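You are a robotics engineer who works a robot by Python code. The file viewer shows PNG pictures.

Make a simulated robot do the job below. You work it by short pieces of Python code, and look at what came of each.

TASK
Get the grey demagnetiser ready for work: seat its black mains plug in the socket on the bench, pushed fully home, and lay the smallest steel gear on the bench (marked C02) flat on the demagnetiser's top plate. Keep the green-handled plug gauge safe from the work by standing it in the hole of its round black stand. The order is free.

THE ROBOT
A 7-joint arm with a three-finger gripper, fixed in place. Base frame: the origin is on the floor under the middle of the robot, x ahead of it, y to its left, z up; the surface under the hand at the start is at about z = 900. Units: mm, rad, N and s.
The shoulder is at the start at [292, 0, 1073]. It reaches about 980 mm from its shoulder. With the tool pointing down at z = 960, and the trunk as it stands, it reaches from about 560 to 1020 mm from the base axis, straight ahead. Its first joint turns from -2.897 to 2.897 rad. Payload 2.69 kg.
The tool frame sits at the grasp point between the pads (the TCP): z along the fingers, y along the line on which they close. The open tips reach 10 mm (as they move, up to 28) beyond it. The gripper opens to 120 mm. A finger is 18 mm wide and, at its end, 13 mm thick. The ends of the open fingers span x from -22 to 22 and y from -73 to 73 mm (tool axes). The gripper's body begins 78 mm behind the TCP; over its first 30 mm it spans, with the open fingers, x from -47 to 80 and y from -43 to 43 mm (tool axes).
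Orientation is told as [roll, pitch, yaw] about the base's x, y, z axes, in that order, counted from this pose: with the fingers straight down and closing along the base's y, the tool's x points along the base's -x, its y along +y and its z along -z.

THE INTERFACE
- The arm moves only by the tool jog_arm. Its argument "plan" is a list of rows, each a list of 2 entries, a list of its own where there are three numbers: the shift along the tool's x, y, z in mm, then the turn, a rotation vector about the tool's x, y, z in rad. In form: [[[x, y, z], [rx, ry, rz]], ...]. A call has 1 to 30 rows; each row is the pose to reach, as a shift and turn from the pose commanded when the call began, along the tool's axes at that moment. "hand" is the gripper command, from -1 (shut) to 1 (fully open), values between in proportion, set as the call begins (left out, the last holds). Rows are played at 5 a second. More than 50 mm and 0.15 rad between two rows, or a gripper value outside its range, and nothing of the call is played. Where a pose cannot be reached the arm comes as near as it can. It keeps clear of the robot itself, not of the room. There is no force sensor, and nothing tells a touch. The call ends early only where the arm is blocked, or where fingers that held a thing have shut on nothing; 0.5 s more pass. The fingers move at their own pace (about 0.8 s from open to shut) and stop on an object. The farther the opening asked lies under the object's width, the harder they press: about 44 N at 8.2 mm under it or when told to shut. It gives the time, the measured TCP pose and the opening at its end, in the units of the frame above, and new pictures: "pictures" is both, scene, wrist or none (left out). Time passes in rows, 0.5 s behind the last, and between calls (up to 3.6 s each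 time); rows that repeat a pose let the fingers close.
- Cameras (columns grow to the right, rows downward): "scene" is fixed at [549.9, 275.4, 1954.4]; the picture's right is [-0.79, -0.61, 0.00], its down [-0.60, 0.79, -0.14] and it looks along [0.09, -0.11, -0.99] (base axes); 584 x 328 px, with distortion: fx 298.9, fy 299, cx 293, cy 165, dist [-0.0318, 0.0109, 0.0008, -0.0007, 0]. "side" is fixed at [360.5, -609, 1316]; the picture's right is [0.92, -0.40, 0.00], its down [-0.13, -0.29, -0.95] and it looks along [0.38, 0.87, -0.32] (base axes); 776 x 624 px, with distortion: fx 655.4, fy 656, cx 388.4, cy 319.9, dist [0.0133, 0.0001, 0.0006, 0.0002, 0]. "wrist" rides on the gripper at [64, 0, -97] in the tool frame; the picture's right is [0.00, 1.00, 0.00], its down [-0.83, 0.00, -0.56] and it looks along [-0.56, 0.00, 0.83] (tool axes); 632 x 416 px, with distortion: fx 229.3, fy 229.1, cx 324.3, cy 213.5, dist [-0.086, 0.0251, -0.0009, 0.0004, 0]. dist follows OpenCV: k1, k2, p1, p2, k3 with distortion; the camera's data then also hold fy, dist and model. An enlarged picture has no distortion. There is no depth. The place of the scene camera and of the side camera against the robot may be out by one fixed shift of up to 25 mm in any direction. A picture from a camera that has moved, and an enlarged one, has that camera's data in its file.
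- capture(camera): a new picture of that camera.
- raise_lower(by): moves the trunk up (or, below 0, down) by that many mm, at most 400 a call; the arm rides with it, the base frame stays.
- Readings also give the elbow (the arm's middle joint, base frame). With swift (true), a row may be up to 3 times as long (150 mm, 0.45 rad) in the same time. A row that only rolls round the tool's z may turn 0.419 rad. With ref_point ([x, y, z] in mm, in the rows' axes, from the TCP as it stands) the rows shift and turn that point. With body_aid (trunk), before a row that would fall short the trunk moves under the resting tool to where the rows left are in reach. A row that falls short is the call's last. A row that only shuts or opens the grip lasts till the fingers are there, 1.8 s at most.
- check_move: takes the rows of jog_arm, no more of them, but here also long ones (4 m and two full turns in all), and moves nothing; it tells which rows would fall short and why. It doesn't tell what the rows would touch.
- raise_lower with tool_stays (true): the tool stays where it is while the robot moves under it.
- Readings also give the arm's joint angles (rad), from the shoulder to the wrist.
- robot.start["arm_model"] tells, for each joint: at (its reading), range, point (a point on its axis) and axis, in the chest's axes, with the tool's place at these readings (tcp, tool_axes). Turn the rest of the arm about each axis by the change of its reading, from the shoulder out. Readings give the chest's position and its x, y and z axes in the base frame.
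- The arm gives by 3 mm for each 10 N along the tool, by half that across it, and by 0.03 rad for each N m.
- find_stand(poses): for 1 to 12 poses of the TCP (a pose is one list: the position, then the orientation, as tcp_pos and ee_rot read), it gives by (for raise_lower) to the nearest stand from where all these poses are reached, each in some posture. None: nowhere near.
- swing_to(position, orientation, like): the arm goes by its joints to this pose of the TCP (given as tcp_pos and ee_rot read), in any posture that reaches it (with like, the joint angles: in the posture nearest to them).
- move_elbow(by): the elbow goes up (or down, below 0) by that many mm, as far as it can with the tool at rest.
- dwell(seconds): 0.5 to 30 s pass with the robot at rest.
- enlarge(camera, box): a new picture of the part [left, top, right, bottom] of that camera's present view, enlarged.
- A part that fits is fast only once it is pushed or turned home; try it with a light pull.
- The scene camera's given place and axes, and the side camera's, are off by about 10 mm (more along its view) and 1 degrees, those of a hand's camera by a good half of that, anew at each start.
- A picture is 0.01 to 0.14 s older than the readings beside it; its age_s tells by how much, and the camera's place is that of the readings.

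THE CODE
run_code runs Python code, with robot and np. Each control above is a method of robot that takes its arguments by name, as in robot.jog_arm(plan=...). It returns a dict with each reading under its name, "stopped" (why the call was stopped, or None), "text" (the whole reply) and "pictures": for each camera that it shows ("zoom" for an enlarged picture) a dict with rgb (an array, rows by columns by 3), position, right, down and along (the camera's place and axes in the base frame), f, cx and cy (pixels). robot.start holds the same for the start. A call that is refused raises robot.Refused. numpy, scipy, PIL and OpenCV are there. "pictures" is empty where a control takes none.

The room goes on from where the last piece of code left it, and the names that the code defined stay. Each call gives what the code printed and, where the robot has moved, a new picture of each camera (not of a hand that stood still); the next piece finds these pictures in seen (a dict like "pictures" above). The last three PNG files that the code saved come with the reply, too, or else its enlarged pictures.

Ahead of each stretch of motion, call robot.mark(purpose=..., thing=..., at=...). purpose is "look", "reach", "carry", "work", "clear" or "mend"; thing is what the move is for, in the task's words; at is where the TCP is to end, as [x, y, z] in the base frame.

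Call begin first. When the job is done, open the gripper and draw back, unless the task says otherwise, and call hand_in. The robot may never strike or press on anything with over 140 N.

Request:
begin()

```text
The code runs in /workdir/runs/start0.
time_s: 0.0
tcp_pos: [547.3, -175.1, 1257.2]
ee_rot: [0.0, -0.001, 0.0]
opening: 119.9
joint angles: [0.412, -0.204, -0.152, 1.801, -0.031, 1.543, -0.56]
elbow: [253.1, 10.4, 1465.4]
trunk travel left (down, up): [-370.0, 216.0]
chest position: [294.5, 0.4, 1072.5]
chest axes: [[1.0, 0.0, -0.0007], [0.0, 1.0, 0.0], [0.0007, 0.0, 1.0]]
at 0 s; pictures: scene, wrist, side
```

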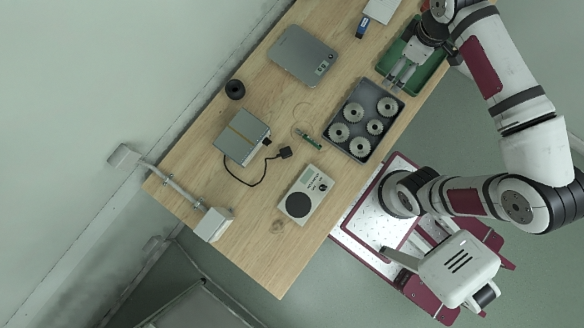

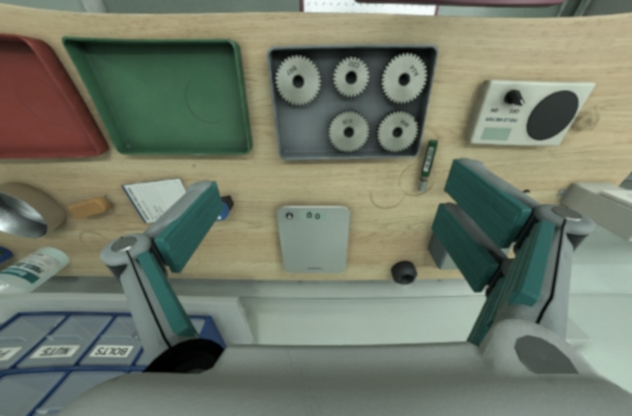

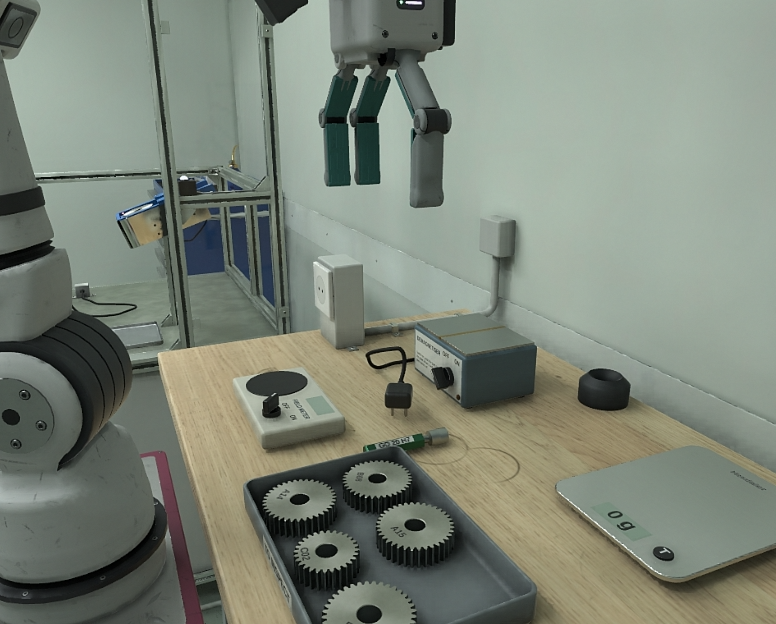

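```python
print(robot.start.keys())
print(robot.start['text'])
print(robot.start['arm_model'])
for k,v in robot.start['pictures'].items():
    print(k,{a:b for a,b in v.items() if a!='rgb'})
r=robot.enlarge(camera='side',box=[300,240,460,430])
print({a:b for a,b in r['pictures']['zoom'].items() if a!='rgb'}, r['pictures']['zoom']['rgb'].shape)
r=robot.enlarge(camera='scene',box=[190,70,340,250])
r=robot.enlarge(camera='side',box=[340,360,470,470])
```

```text
dict_keys(['stopped', 'text', 'time_s', 'tcp_pos', 'ee_rot', 'opening', 'joint angles', 'elbow', 'trunk travel left (down, up)', 'chest position', 'chest axes', 'pictures', 'arm_model'])
time_s: 0.0
tcp_pos: [547.3, -175.1, 1257.2]
ee_rot: [0.0, -0.001, 0.0]
opening: 119.9
joint angles: [0.412, -0.204, -0.152, 1.801, -0.031, 1.543, -0.56]
elbow: [253.1, 10.4, 1465.4]
trunk travel left (down, up): [-370.0, 216.0]
chest position: [294.5, 0.4, 1072.5]
chest axes: [[1.0, 0.0, -0.0007], [0.0, 1.0, 0.0], [0.0007, 0.0, 1.0]]
{'at': [0.41172, -0.2049, -0.15272, 1.80135, -0.03107, 1.54287, -0.56025], 'range': [[-2.86234, 2.86234], [-1.46608, 2.05949], [-2.56563, 2.56563], [0.03491, 2.56563], [-2.86234, 2.86234], [-2.00713, 2.00713], [-3.00197, 3.00197]], 'point': [[-0.7, 0.0, -156.4], [-0.8, 0.0, 1.5], [-22.8, 9.6, 116.6], [-42.4, 11.6, 393.2], [52.1, -49.1, 428.6], [252.4, -174.7, 422.2], [252.4, -174.7, 352.2]], 'axis': [[0.0007, 0.0, -1.0], [0.4001, 0.9165, 0.0003], [-0.1872, 0.0814, 0.979], [0.5319, 0.8462, 0.0313], [0.8468, -0.5313, -0.0273], [0.5315, 0.8471, 0.0004], [0.0008, -0.0001, -1.0]], 'slides': [False, False, False, False, False, False, False], 'tcp': [252.6, -174.7, 186.8], 'tool_axes': [[-1.0, 0.0001, -0.0008], [0.0001, 1.0, -0.0001], [0.0008, -0.0001, -1.0]]}
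scene {'position': array([ 549.9,  275.4, 1954.4]), 'right': array([-0.7945, -0.6073,  0.    ]), 'down': array([-0.6011,  0.7863, -0.1428]), 'along': array([ 0.0867, -0.1134, -0.9898]), 'f': 298.9, 'cx': 293.0, 'cy': 165.0, 'fy': 299.0, 'dist': array([-0.0318,  0.0109,  0.0008, -0.0007,  0.    ]), 'model': 'radial', 'age_s': 0.035}
wrist {'position': array([ 483.3, -176.3, 1354. ]), 'right': array([-3.8e-03,  1.0e+00,  5.0e-04]), 'down': array([0.8318, 0.0028, 0.5551]), 'along': array([ 0.5551,  0.0025, -0.8317]), 'f': 229.3, 'cx': 324.3, 'cy': 213.5, 'fy': 229.1, 'dist': array([-0.086 ,  0.0251, -0.0009,  0.0004,  0.    ]), 'model': 'radial', 'age_s': 0.033}
side {'position': array([ 360.5, -609. , 1316. ]), 'right': array([ 0.9165, -0.4   ,  0.    ]), 'down': array([-0.1268, -0.2904, -0.9485]), 'along': array([ 0.3794,  0.8693, -0.3169]), 'f': 655.4, 'cx': 388.4, 'cy': 319.9, 'fy': 656.0, 'dist': array([0.0133, 0.0001, 0.0006, 0.0002, 0.    ]), 'model': 'radial', 'age_s': 0.02}
{'position': array([ 360.5, -609. , 1316. ]), 'right': array([ 0.9165, -0.4   ,  0.    ]), 'down': array([-0.1268, -0.2904, -0.9485]), 'along': array([ 0.3794,  0.8693, -0.3169]), 'f': 2170.5, 'cx': 415.7, 'cy': 264.4, 'age_s': 0.02} (628, 776, 3)
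at 0 s; pictures: 002_zoom.png, 003_zoom.png, 004_zoom.png
```

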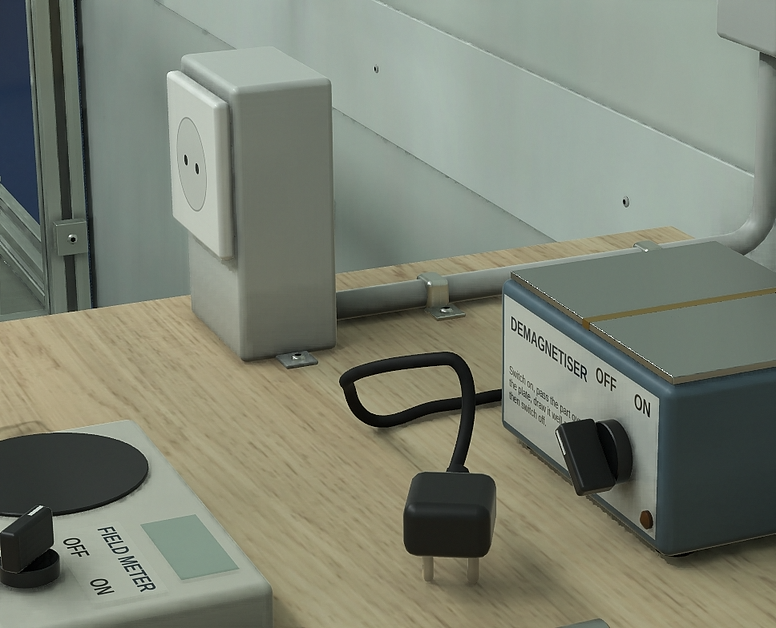

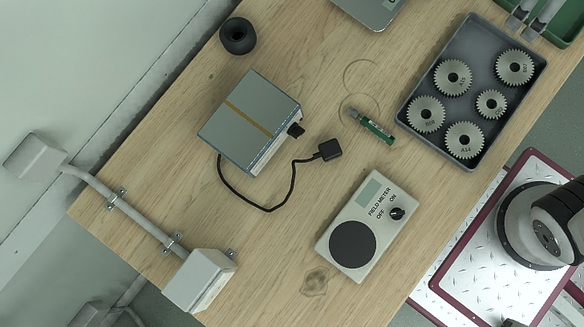

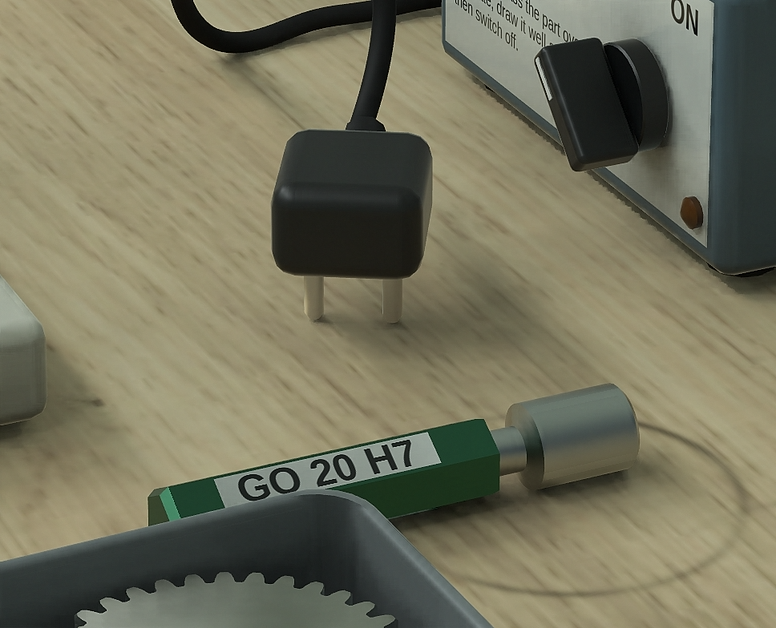

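```python
from PIL import Image
import cv2, os
Z={}
def zoom(cam,box,name=None,scale=1):
    r=robot.enlarge(camera=cam,box=box)
    p=r['pictures']['zoom']
    if name:
        Z[name]=p
        im=Image.fromarray(p['rgb'])
        if scale!=1: im=im.resize((int(im.width*scale),int(im.height*scale)),Image.LANCZOS)
        im.save(name+'.png')
    print(name,p['rgb'].shape,p['f'],p['cx'],p['cy'])
    return p
zoom('scene',[245,125,335,175],'sc_plug',2)
zoom('scene',[170,197,260,247],'sc_sock',2)
zoom('side',[350,345,450,425],'sd_plug',1.5)
```

```text
sc_plug (327, 584, 3) 1936.7 311.4 260.8
sc_sock (327, 584, 3) 1924.3 796.5 -204.9
sd_plug (628, 776, 3) 5085.4 298.0 -190.2
at 0 s; pictures: sc_plug.png, sc_sock.png, sd_plug.png
```

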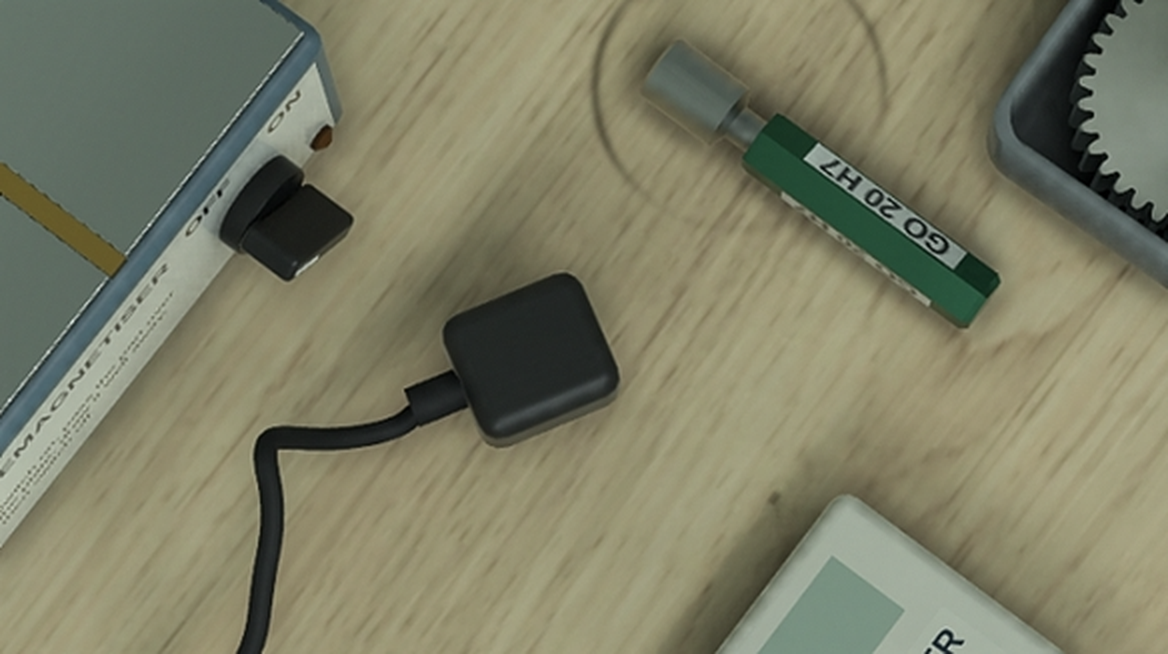

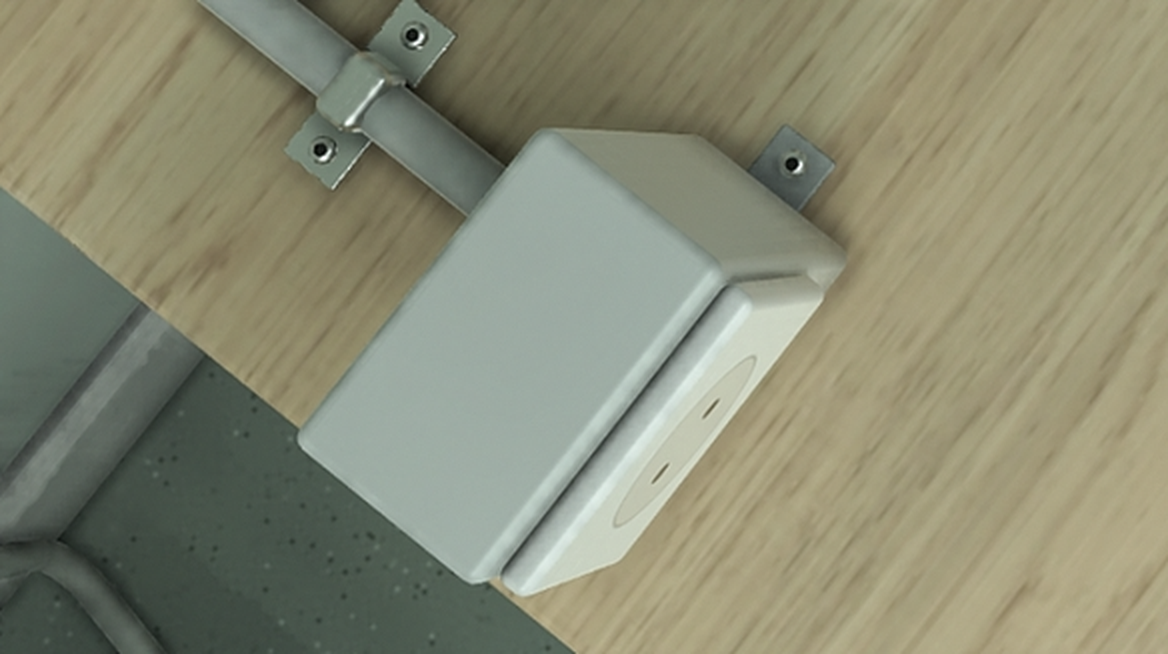

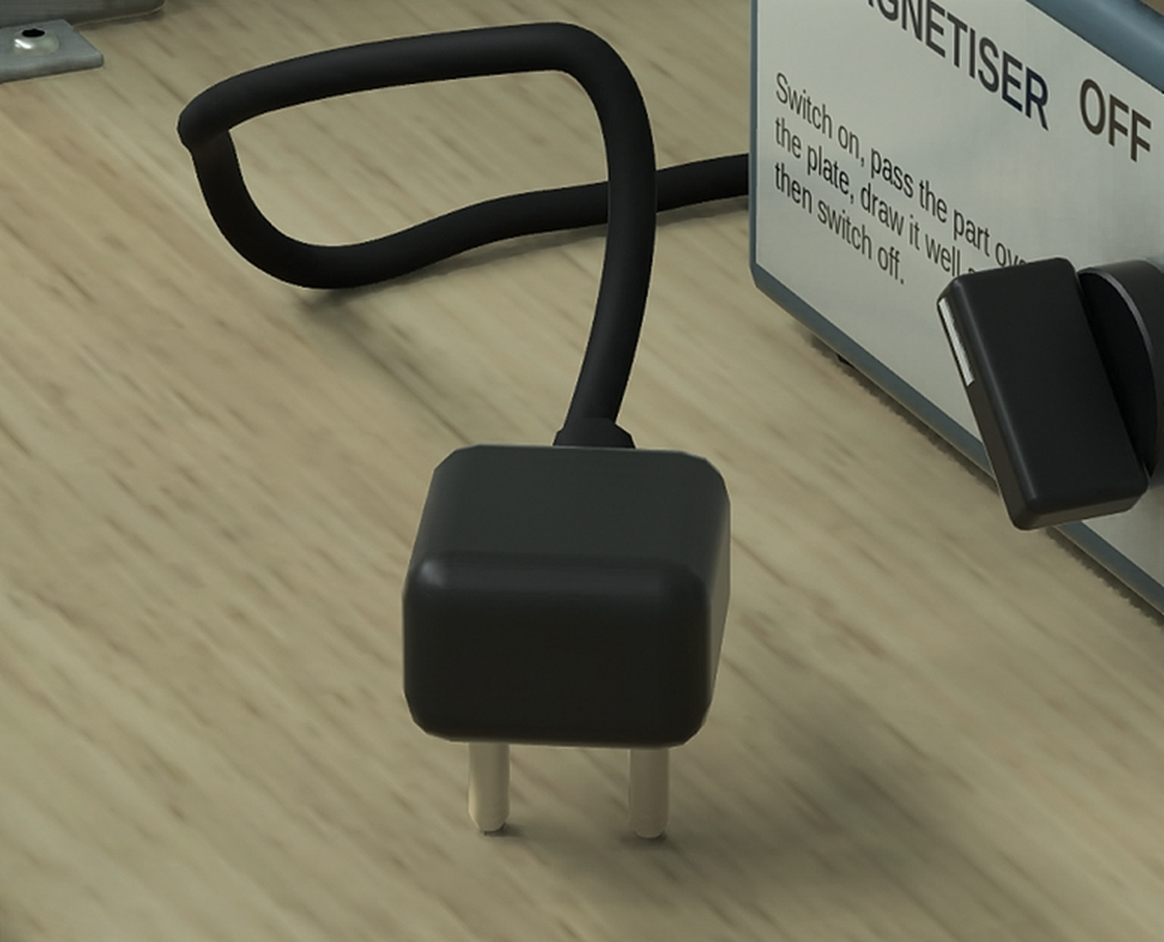

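```python
zoom('scene',[205,70,265,108],'sc_stand',2)
zoom('side',[560,350,650,425],'sd_stand',1.5)
zoom('scene',[315,80,410,170],'sc_gears',2)
```

```text
sc_stand (327, 584, 3) 2543.7 787.5 813.2
sd_stand (628, 776, 3) 5502.2 -1426.7 -251.7
sc_gears (327, 584, 3) 1078.5 39.4 309.1
at 0 s; pictures: sc_stand.png, sd_stand.png, sc_gears.png
```

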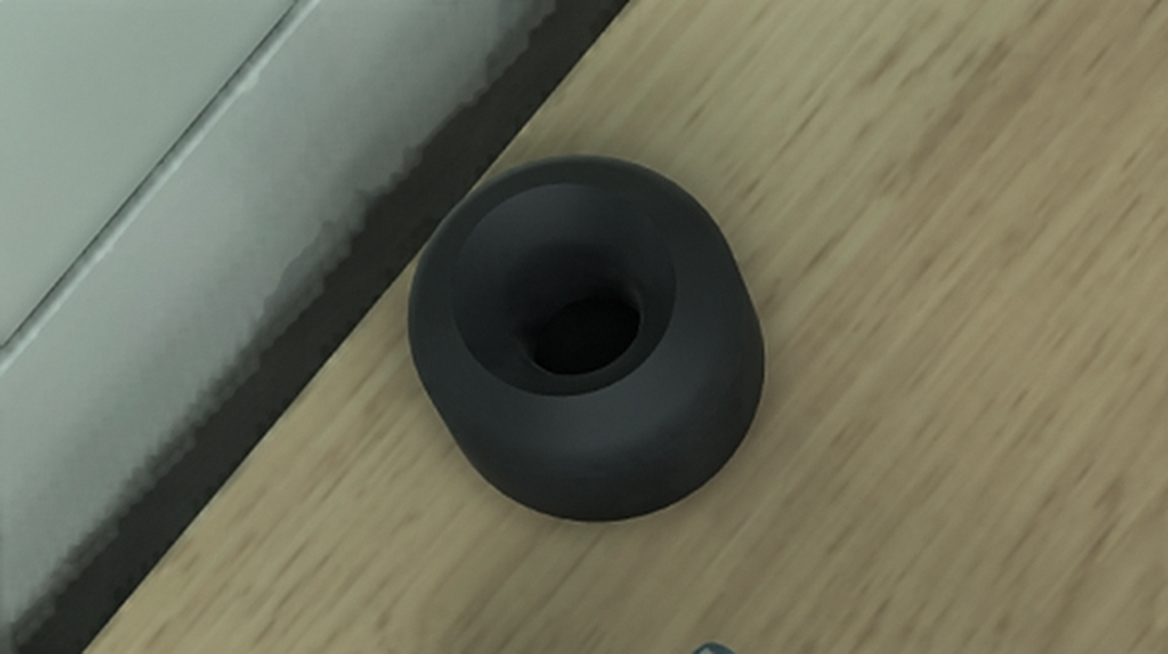

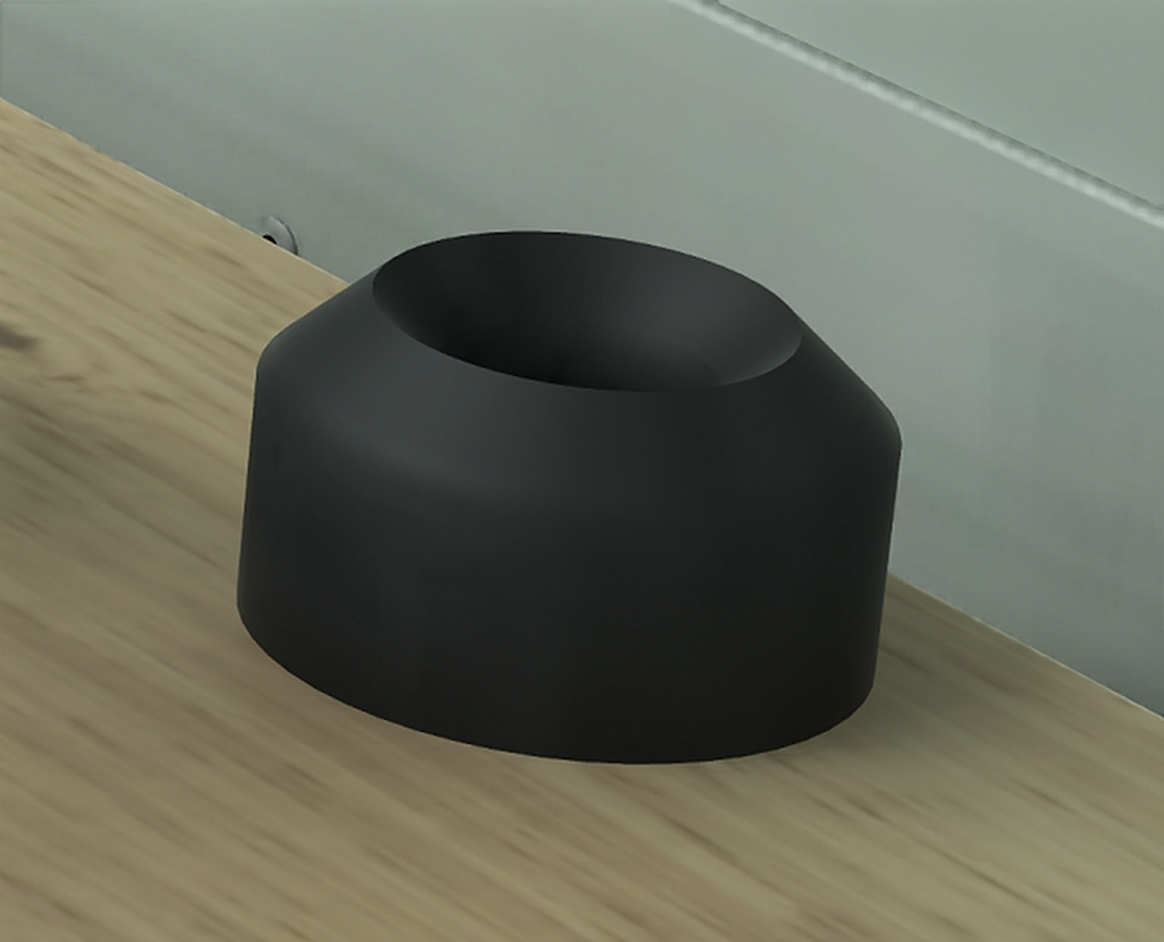

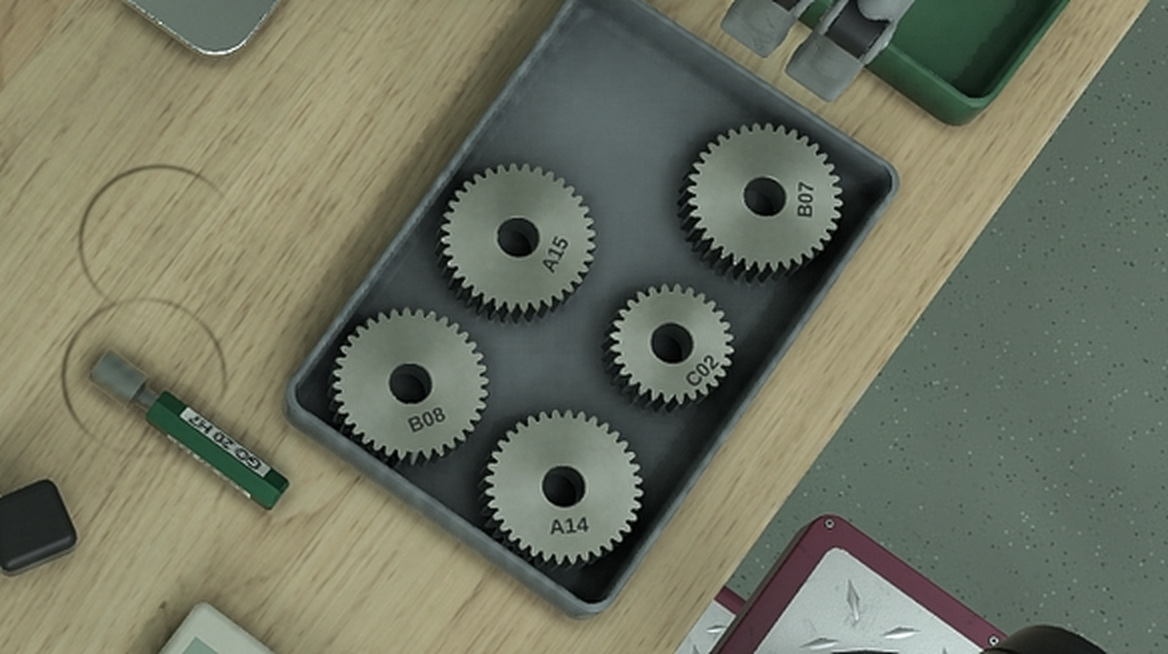

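```python
zoom('side',[285,250,405,355],'sd_sock',1.5)
zoom('side',[250,0,510,215],'sd_grip',1.5)
zoom('wrist',[250,20,632,300],'wr_0',2)
```

```text
sd_sock (628, 776, 3) 3925.9 647.7 418.4
sd_grip (628, 776, 3) 1923.9 412.5 935.9
wr_0 (415, 632, 3) 317.7 142.8 285.7
at 0 s; pictures: sd_sock.png, sd_grip.png, wr_0.png
```

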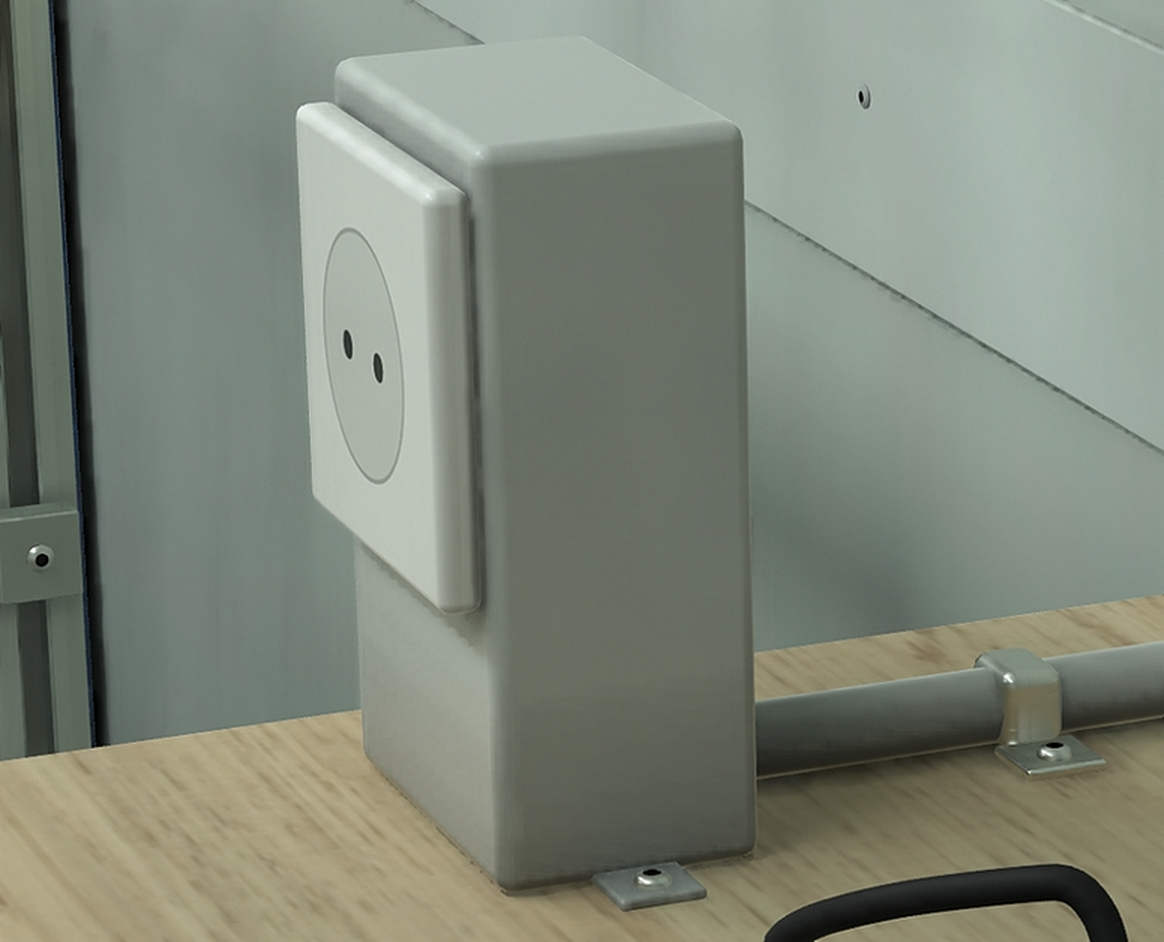

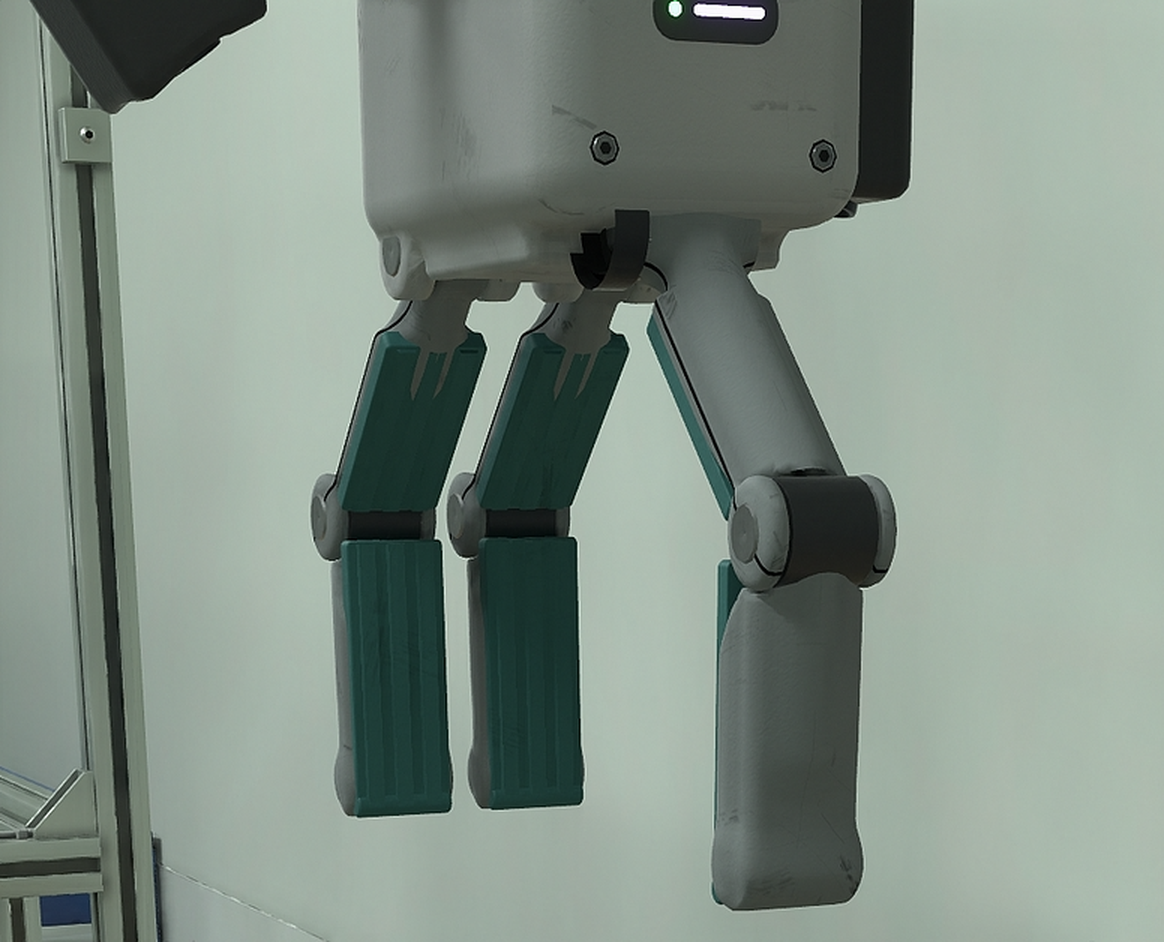

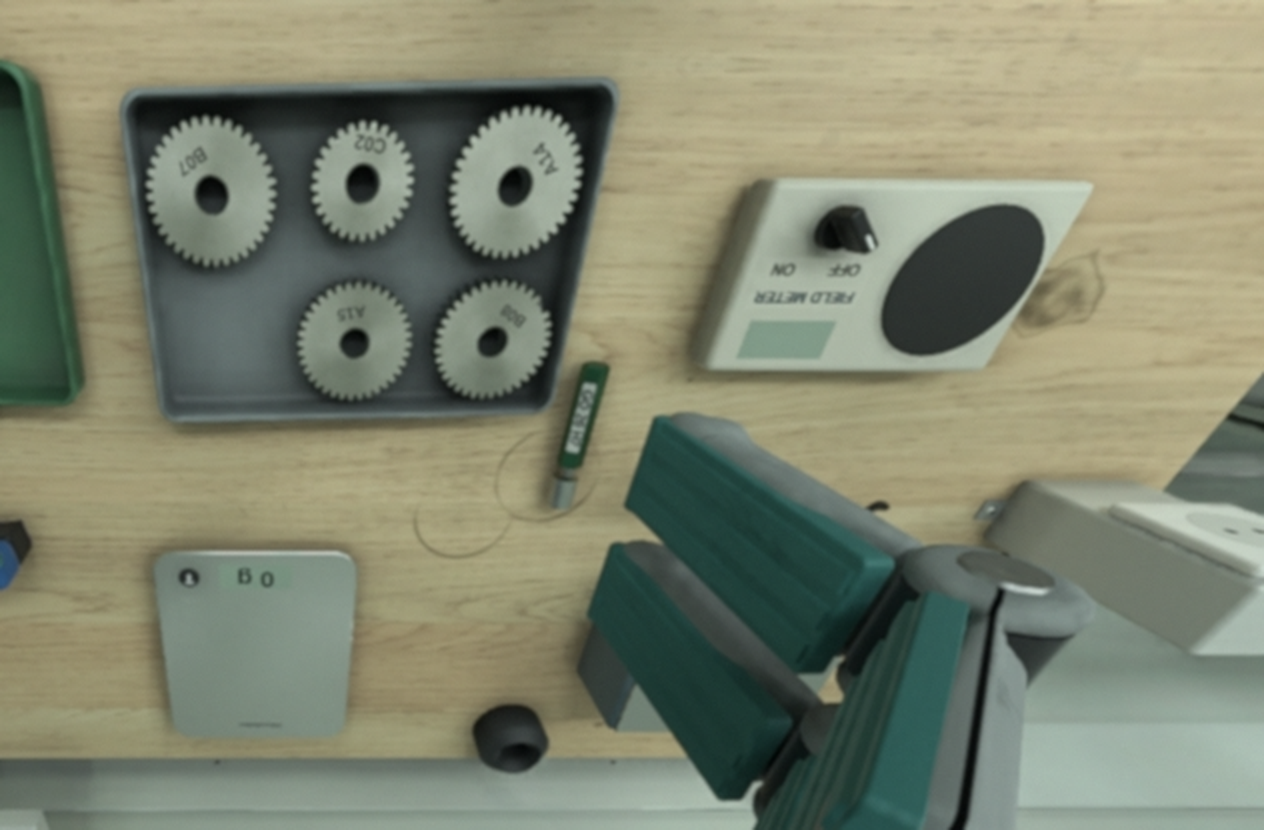

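```python
zoom('side',[240,440,470,624],'sd_gears',1.5)
zoom('side',[400,300,550,420],'sd_demag',1.5)
zoom('scene',[200,103,290,173],'sc_demag',2)
```

```text
sd_gears (628, 776, 3) 2213.7 500.6 -399.5
sd_demag (628, 776, 3) 3394.9 -60.4 106.9
sc_demag (327, 584, 3) 1391.3 516.3 289.8
at 0 s; pictures: sd_gears.png, sd_demag.png, sc_demag.png
```

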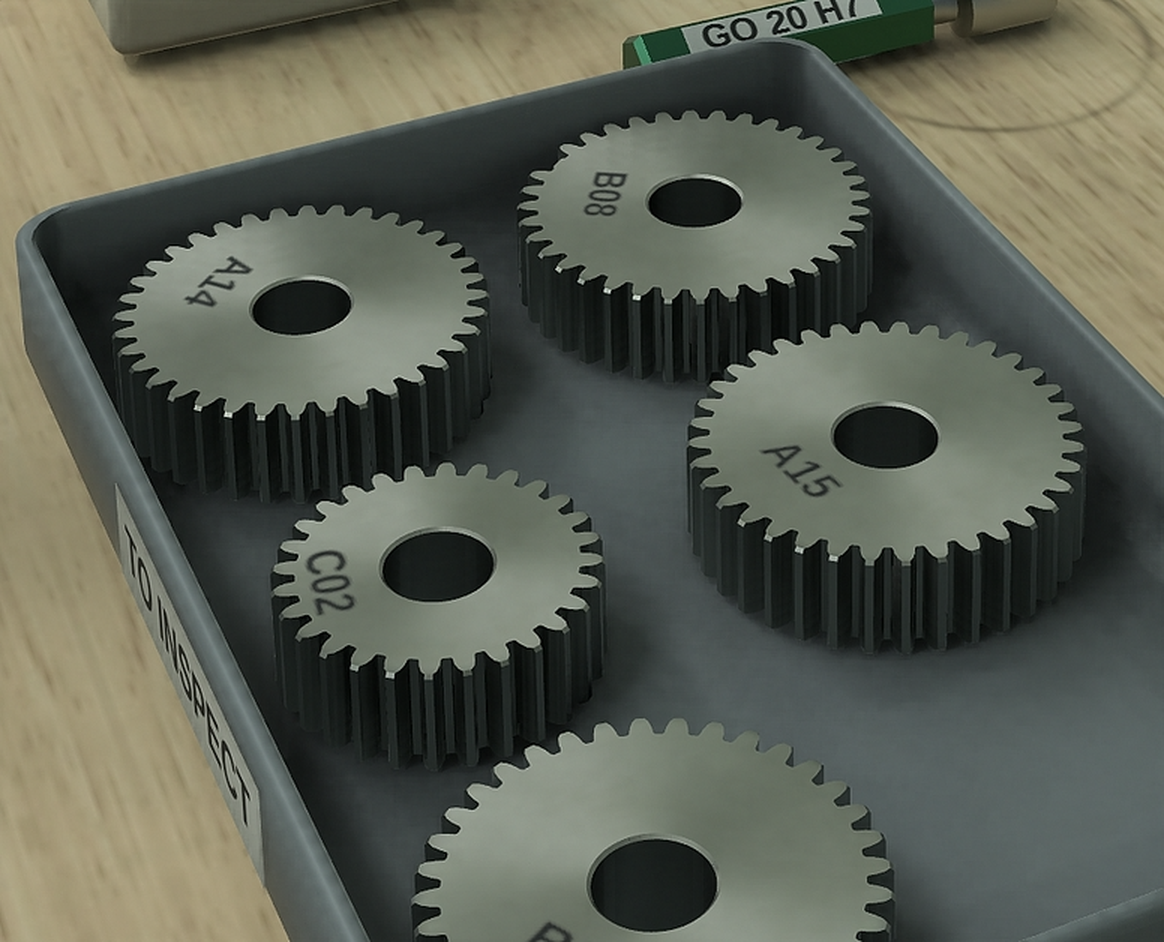

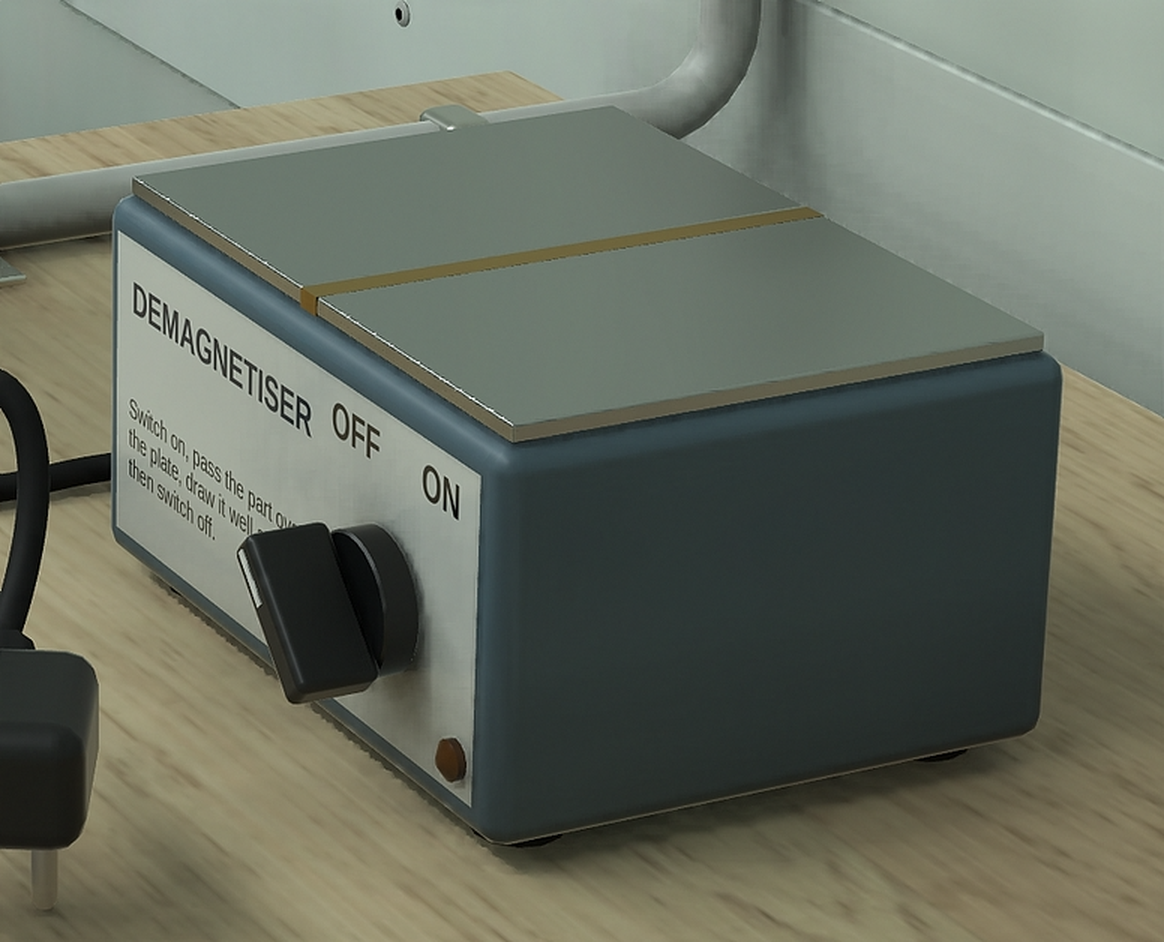

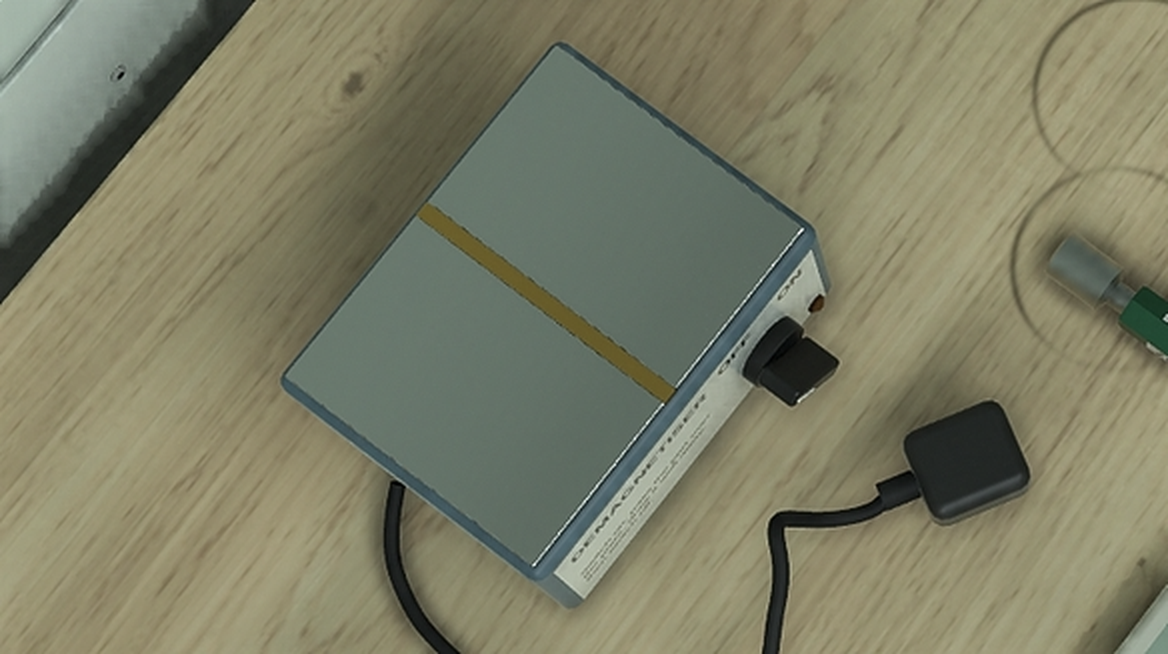

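```python
zoom('scene',[360,0,480,100],'sc_grip',2)
zoom('wrist',[265,40,455,200],'wr_0b',2)
zoom('wrist',[90,120,632,416],'wr_0c',2)
```

```text
sc_grip (327, 584, 3) 949.0 -117.8 534.2
wr_0b (415, 632, 3) 557.1 222.9 447.8
wr_0c (415, 632, 3) 248.7 273.9 163.5
at 0 s; pictures: sc_grip.png, wr_0b.png, wr_0c.png
```

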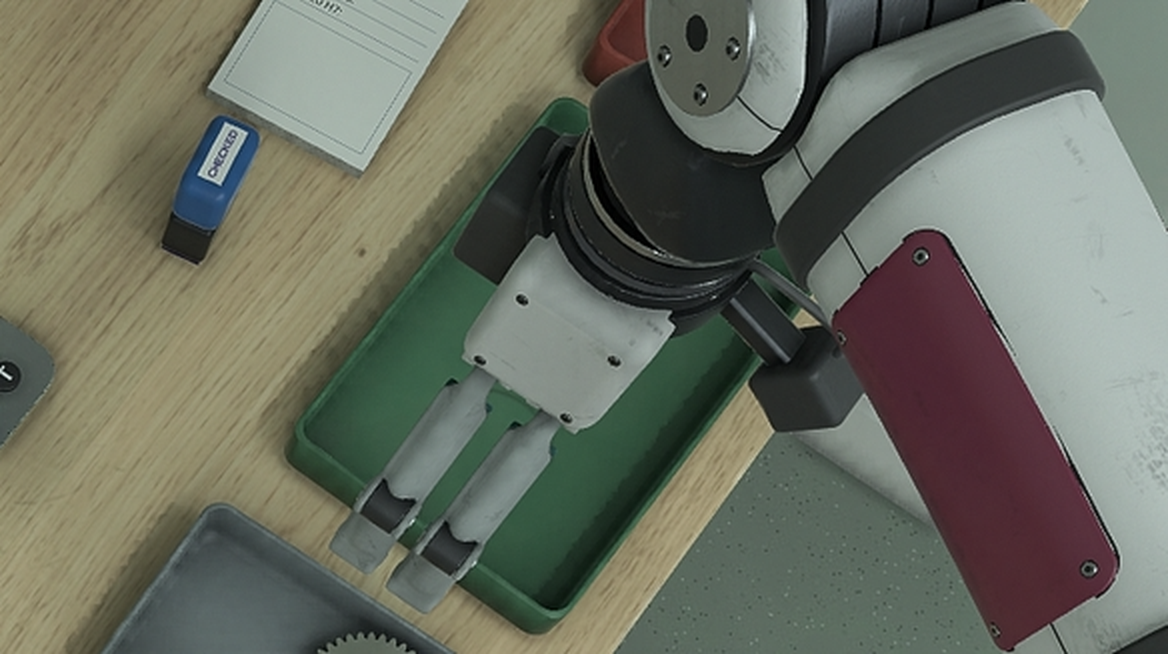

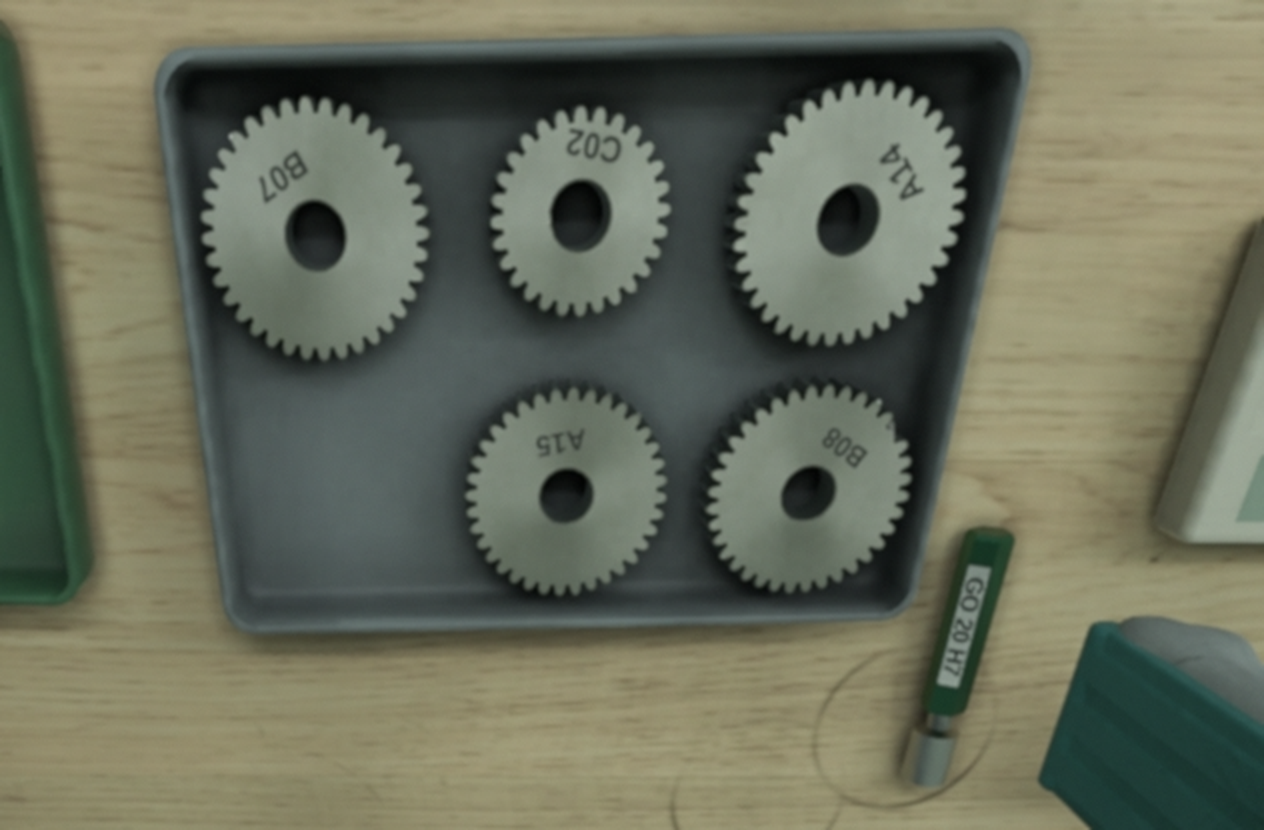

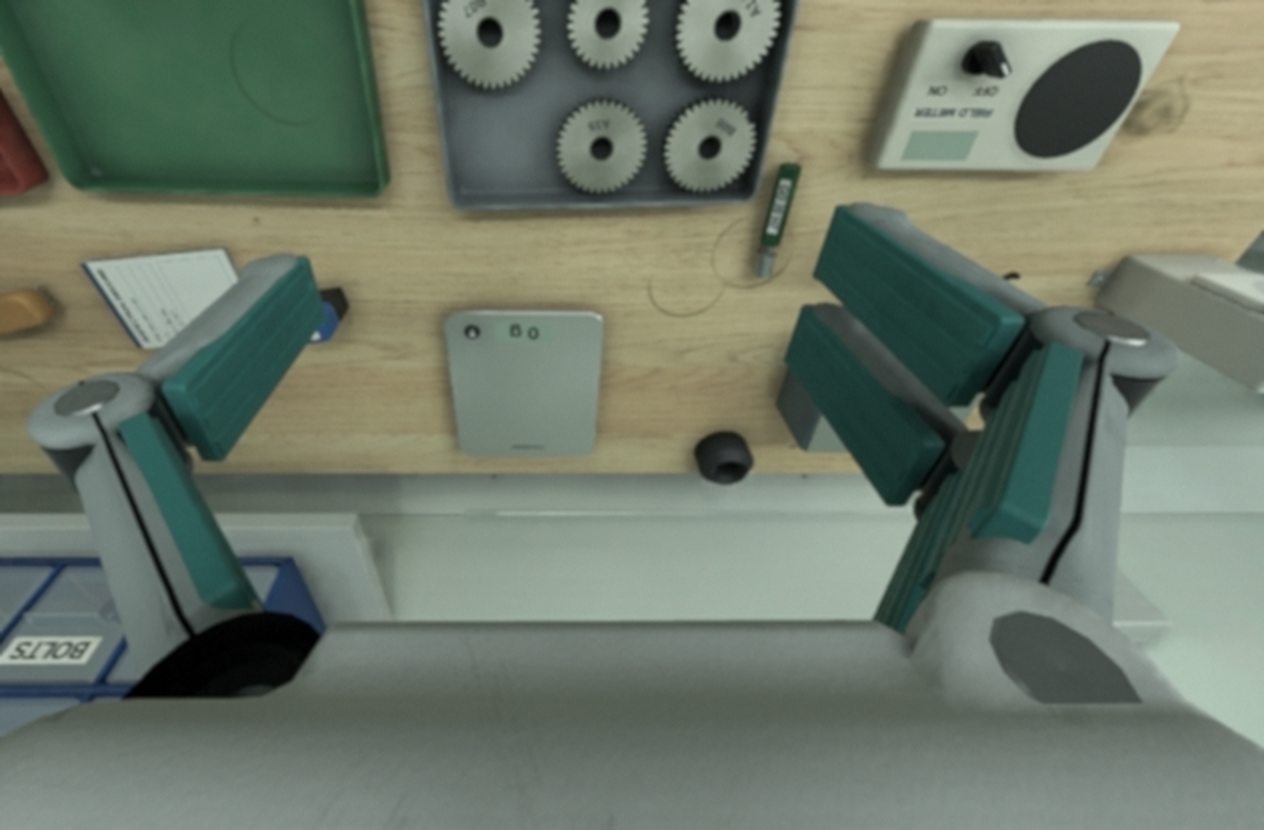

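```python
from scipy.spatial.transform import Rotation as Rot
from scipy.optimize import least_squares
np.set_printoptions(precision=3,suppress=True,linewidth=160)
R0=np.diag([-1.,1,-1])
def rpy2R(rpy): return Rot.from_euler('xyz',rpy).as_matrix()@R0
def R2rpy(R): return Rot.from_matrix(R@R0).as_euler('xyz')
def rv(v): return Rot.from_rotvec(v).as_matrix()
last=robot.start
def camR(p):
    M=np.stack([p['right'],p['down'],p['along']],1); U,_,Vt=np.linalg.svd(M); return U@Vt
for n,p in Z.items():
    p['cam']={'sc':'scene','sd':'side','wr':'wrist'}[n[:2]]
    p['scale']=1.5 if p['cam']=='side' else 2
    p['tp']=np.array(last['tcp_pos']); p['tR']=rpy2R(last['ee_rot'])
def zoom(cam,box,name,scale=None,save=True):
    r=robot.enlarge(camera=cam,box=[int(round(b)) for b in box])
    p=r['pictures']['zoom']
    if scale is None: scale=1.5 if cam=='side' else 2
    p['cam']=cam;p['scale']=scale;p['tp']=np.array(last['tcp_pos']); p['tR']=rpy2R(last['ee_rot'])
    Z[name]=p
    if save:
        im=Image.fromarray(p['rgb'])
        im.resize((int(im.width*scale),int(im.height*scale)),Image.LANCZOS).save(name+'.png')
    return p
CAL={'scene':np.zeros(6),'side':np.zeros(6),'wrist':np.zeros(6)}
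def campose(p,cal=None):
    c=(cal or CAL)[p['cam']]
    if 'Rn' not in p: p['Rn']=camR(p)
    Rn=p['Rn']
    return p['position']+Rn@c[:3], Rn@rv(c[3:])
def proj(n,X,cal=None):
    p=Z[n];o,R=campose(p,cal);q=(np.asarray(X,float)-o)@R;s=p['scale']
    return np.stack([(p['f']*q[...,0]/q[...,2]+p['cx']+.5)*s-.5,(p['f']*q[...,1]/q[...,2]+p['cy']+.5)*s-.5],-1)
def ray(n,uv):
    p=Z[n];o,R=campose(p);s=p['scale']
    d=R@np.array([((uv[0]+.5)/s-.5-p['cx'])/p['f'],((uv[1]+.5)/s-.5-p['cy'])/p['f'],1]);return o,d/np.linalg.norm(d)
def onz(n,uv,z):
    o,d=ray(n,uv);return o+d*(z-o[2])/d[2]
def tri(*obs):
    A=np.zeros((3,3));b=np.zeros(3);rs=[ray(n,uv) for n,uv in obs]
    for o,d in rs:
        M=np.eye(3)-np.outer(d,d);A+=M;b+=M@o
    X=np.linalg.solve(A,b)
    return X,[round(float(np.linalg.norm(np.cross(X-o,d))),2) for o,d in rs]
OBS=[]
def add(n,sig=1.5,**k):
    for a,b in k.items(): OBS.append((n,a,np.array(b,float),sig))
add('sd_gears',A14=(301,305.5),B08=(695,200.5),A15=(885,435),C02=(438.5,564),B07=(653,882.5))
add('sc_gears',B07=(764,196),A15=(518,237),C02=(672,343),B08=(410,383),A14=(563,487))
add('wr_0b',B07=(316,236),C02=(581,216),A14=(848.5,220),A15=(566.5,496),B08=(808.5,493))
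add('sd_demag',d00=(514,427),d10=(1043,334),d01=(134,177),d11=(611,106))
add('sc_demag',d00=(803,229),d10=(558,46),d01=(533,567),d11=(286,377))
add('sd_sock',hf=(347.5,344),hn=(378.5,368),s1=(651,873),s2=(1054,746))
add('sc_sock',hn=(711,408),hf=(660,473),s1=(793,164),s2=(414,35))
add('wr_0',sig=2,hn=(1231,530),hf=(1259,531),s1=(990,510),stand=(517,757))
add('sd_stand',sig=3,stand=(587.5,311));add('sc_stand',sig=3,stand=(565.5,289.5))
add('sd_grip',sig=3,T_a=(358,816),T_b=(451,810),T_c=(492,809),T_d=(582,804))
add('wr_0',sig=3,T_a=(657,417),T_b=(626,505),T_c=(612,545),T_d=(587,615))
add('wr_0c',sig=3,T_e=(307,257),T_f=(325,318))
PRI={'T_a':([22,60,10],1),'T_b':([4,60,10],1),'T_c':([-4,60,10],1),'T_d':([-22,60,10],1),'T_e':([9,-60,10],1),'T_f':([-9,-60,10],1)}
SAMEZ=[['A14','B08','A15','B07'],['d00','d10','d01','d11'],['hf','hn']]
PTS={}
def BA(verbose=True):
    names=sorted({o[1] for o in OBS})
    for a in names:
        if a not in PTS:
            if a in PRI: PTS[a]=np.array(PRI[a][0],float)
            else:
                oo=[o for o in OBS if o[1]==a]
                if a.startswith('T_'):
                    A=np.zeros((3,3));b=np.zeros(3)
                    for o in oo:
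                        c,d=ray(o[0],o[2]);p=Z[o[0]];c=p['tR'].T@(c-p['tp']);d=p['tR'].T@d
                        M=np.eye(3)-np.outer(d,d);A+=M;b+=M@c
                    PTS[a]=np.linalg.solve(A+1e-4*np.eye(3),b)
                else: PTS[a]=tri(*[(o[0],o[2]) for o in oo])[0]
    cams=['scene','side','wrist']
    x0=np.concatenate([CAL[c] for c in cams]+[PTS[a] for a in names])
    def unpack(x): return {c:x[6*i:6*i+6] for i,c in enumerate(cams)},{a:x[18+3*i:21+3*i] for i,a in enumerate(names)}
    def res(x):
        cal,P=unpack(x);r=[]
        for n,a,uv,s in OBS:
            X=P[a]
            if a.startswith('T_'): X=Z[n]['tp']+Z[n]['tR']@X
            r.append((proj(n,X,cal)-uv)/s)
        for c in cams:
            r.append(cal[c]/(np.array([3.5,3.5,5,.008,.008,.008]) if c=='wrist' else np.array([12,12,16,.014,.014,.014])))
        for a,(m,s) in PRI.items():
            if a in P: r.append((P[a]-m)/s)
        for g in SAMEZ:
            z=np.array([P[a][2] for a in g if a in P]);r.append((z-z.mean())/.2)
        return np.concatenate(r)
    S=least_squares(res,x0,x_scale='jac',loss='soft_l1',f_scale=2)
    cal,P=unpack(S.x);CAL.update(cal);PTS.update(P)
    sd=unpack(np.sqrt(np.diag(np.linalg.pinv(S.jac.T@S.jac))))
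    if verbose:
        for c in cams: print(c,CAL[c],sd[0][c])
        for a in names:
            if not a.startswith('w'): print(a,PTS[a].round(1),sd[1][a].round(1))
        r=res(S.x)
        for i,o in enumerate(OBS):
            e=r[2*i:2*i+2]
            if np.abs(e).max()>1.5: print('res',o[0],o[1],(e*o[3]).round(1))
        print('cost',S.cost,len(r)-len(x0))
BA()
```

```text
scene [ 4.674 -6.416 21.929  0.008 -0.006  0.002] [5.816 5.64  9.47  0.005 0.005 0.005]
side [ 0.944  7.52  -3.532  0.002 -0.003  0.008] [2.801 1.659 6.015 0.002 0.005 0.003]
wrist [-3.918  2.834  2.475 -0.001  0.008  0.002] [0.772 0.649 1.049 0.003 0.004 0.004]
A14 [505.2 -43.4 924. ] [1.2 2.2 4.6]
A15 [ 594.4 -131.   924. ] [1.6 1.4 4.6]
B07 [ 511.  -219.9  924. ] [1.2 1.1 4.6]
B08 [593.1 -40.4 924. ] [1.6 2.3 4.6]
C02 [ 504.7 -132.4  924.2] [1.1 1.4 4.6]
T_a [21.7 60.3  9.9] [0.6 0.7 0.6]
T_b [ 4.1 60.2  9.9] [0.6 0.7 0.6]
T_c [-4.2 60.2 10. ] [0.6 0.7 0.6]
T_d [-21.9  60.1  10.1] [0.7 0.7 0.6]
T_e [  9.  -60.2   9.9] [0.8 0.8 0.9]
T_f [ -8.5 -60.3  10.2] [0.8 0.8 0.9]
d00 [784.8 103.8 984.7] [3.8 4.3 3.9]
d01 [784.9 255.2 984.7] [4.1 6.1 4. ]
d10 [895.6 103.7 984.7] [5.2 4.5 3.9]
d11 [895.6 255.2 984.7] [5.4 6.3 4. ]
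hf [691.1 459.1 998.9] [3.9 8.7 4. ]
hn [691.1 440.  998.9] [3.8 8.4 4. ]
s1 [728.1 395.5 903.6] [4.  8.  5.2]
s2 [830.1 430.5 903.3] [5.1 8.6 5.3]
stand [983.9  53.  938.8] [6.3 4.3 4.6]
cost 5.824334968460957 62
at 0 s; pictures: none, as the robot has not moved
```

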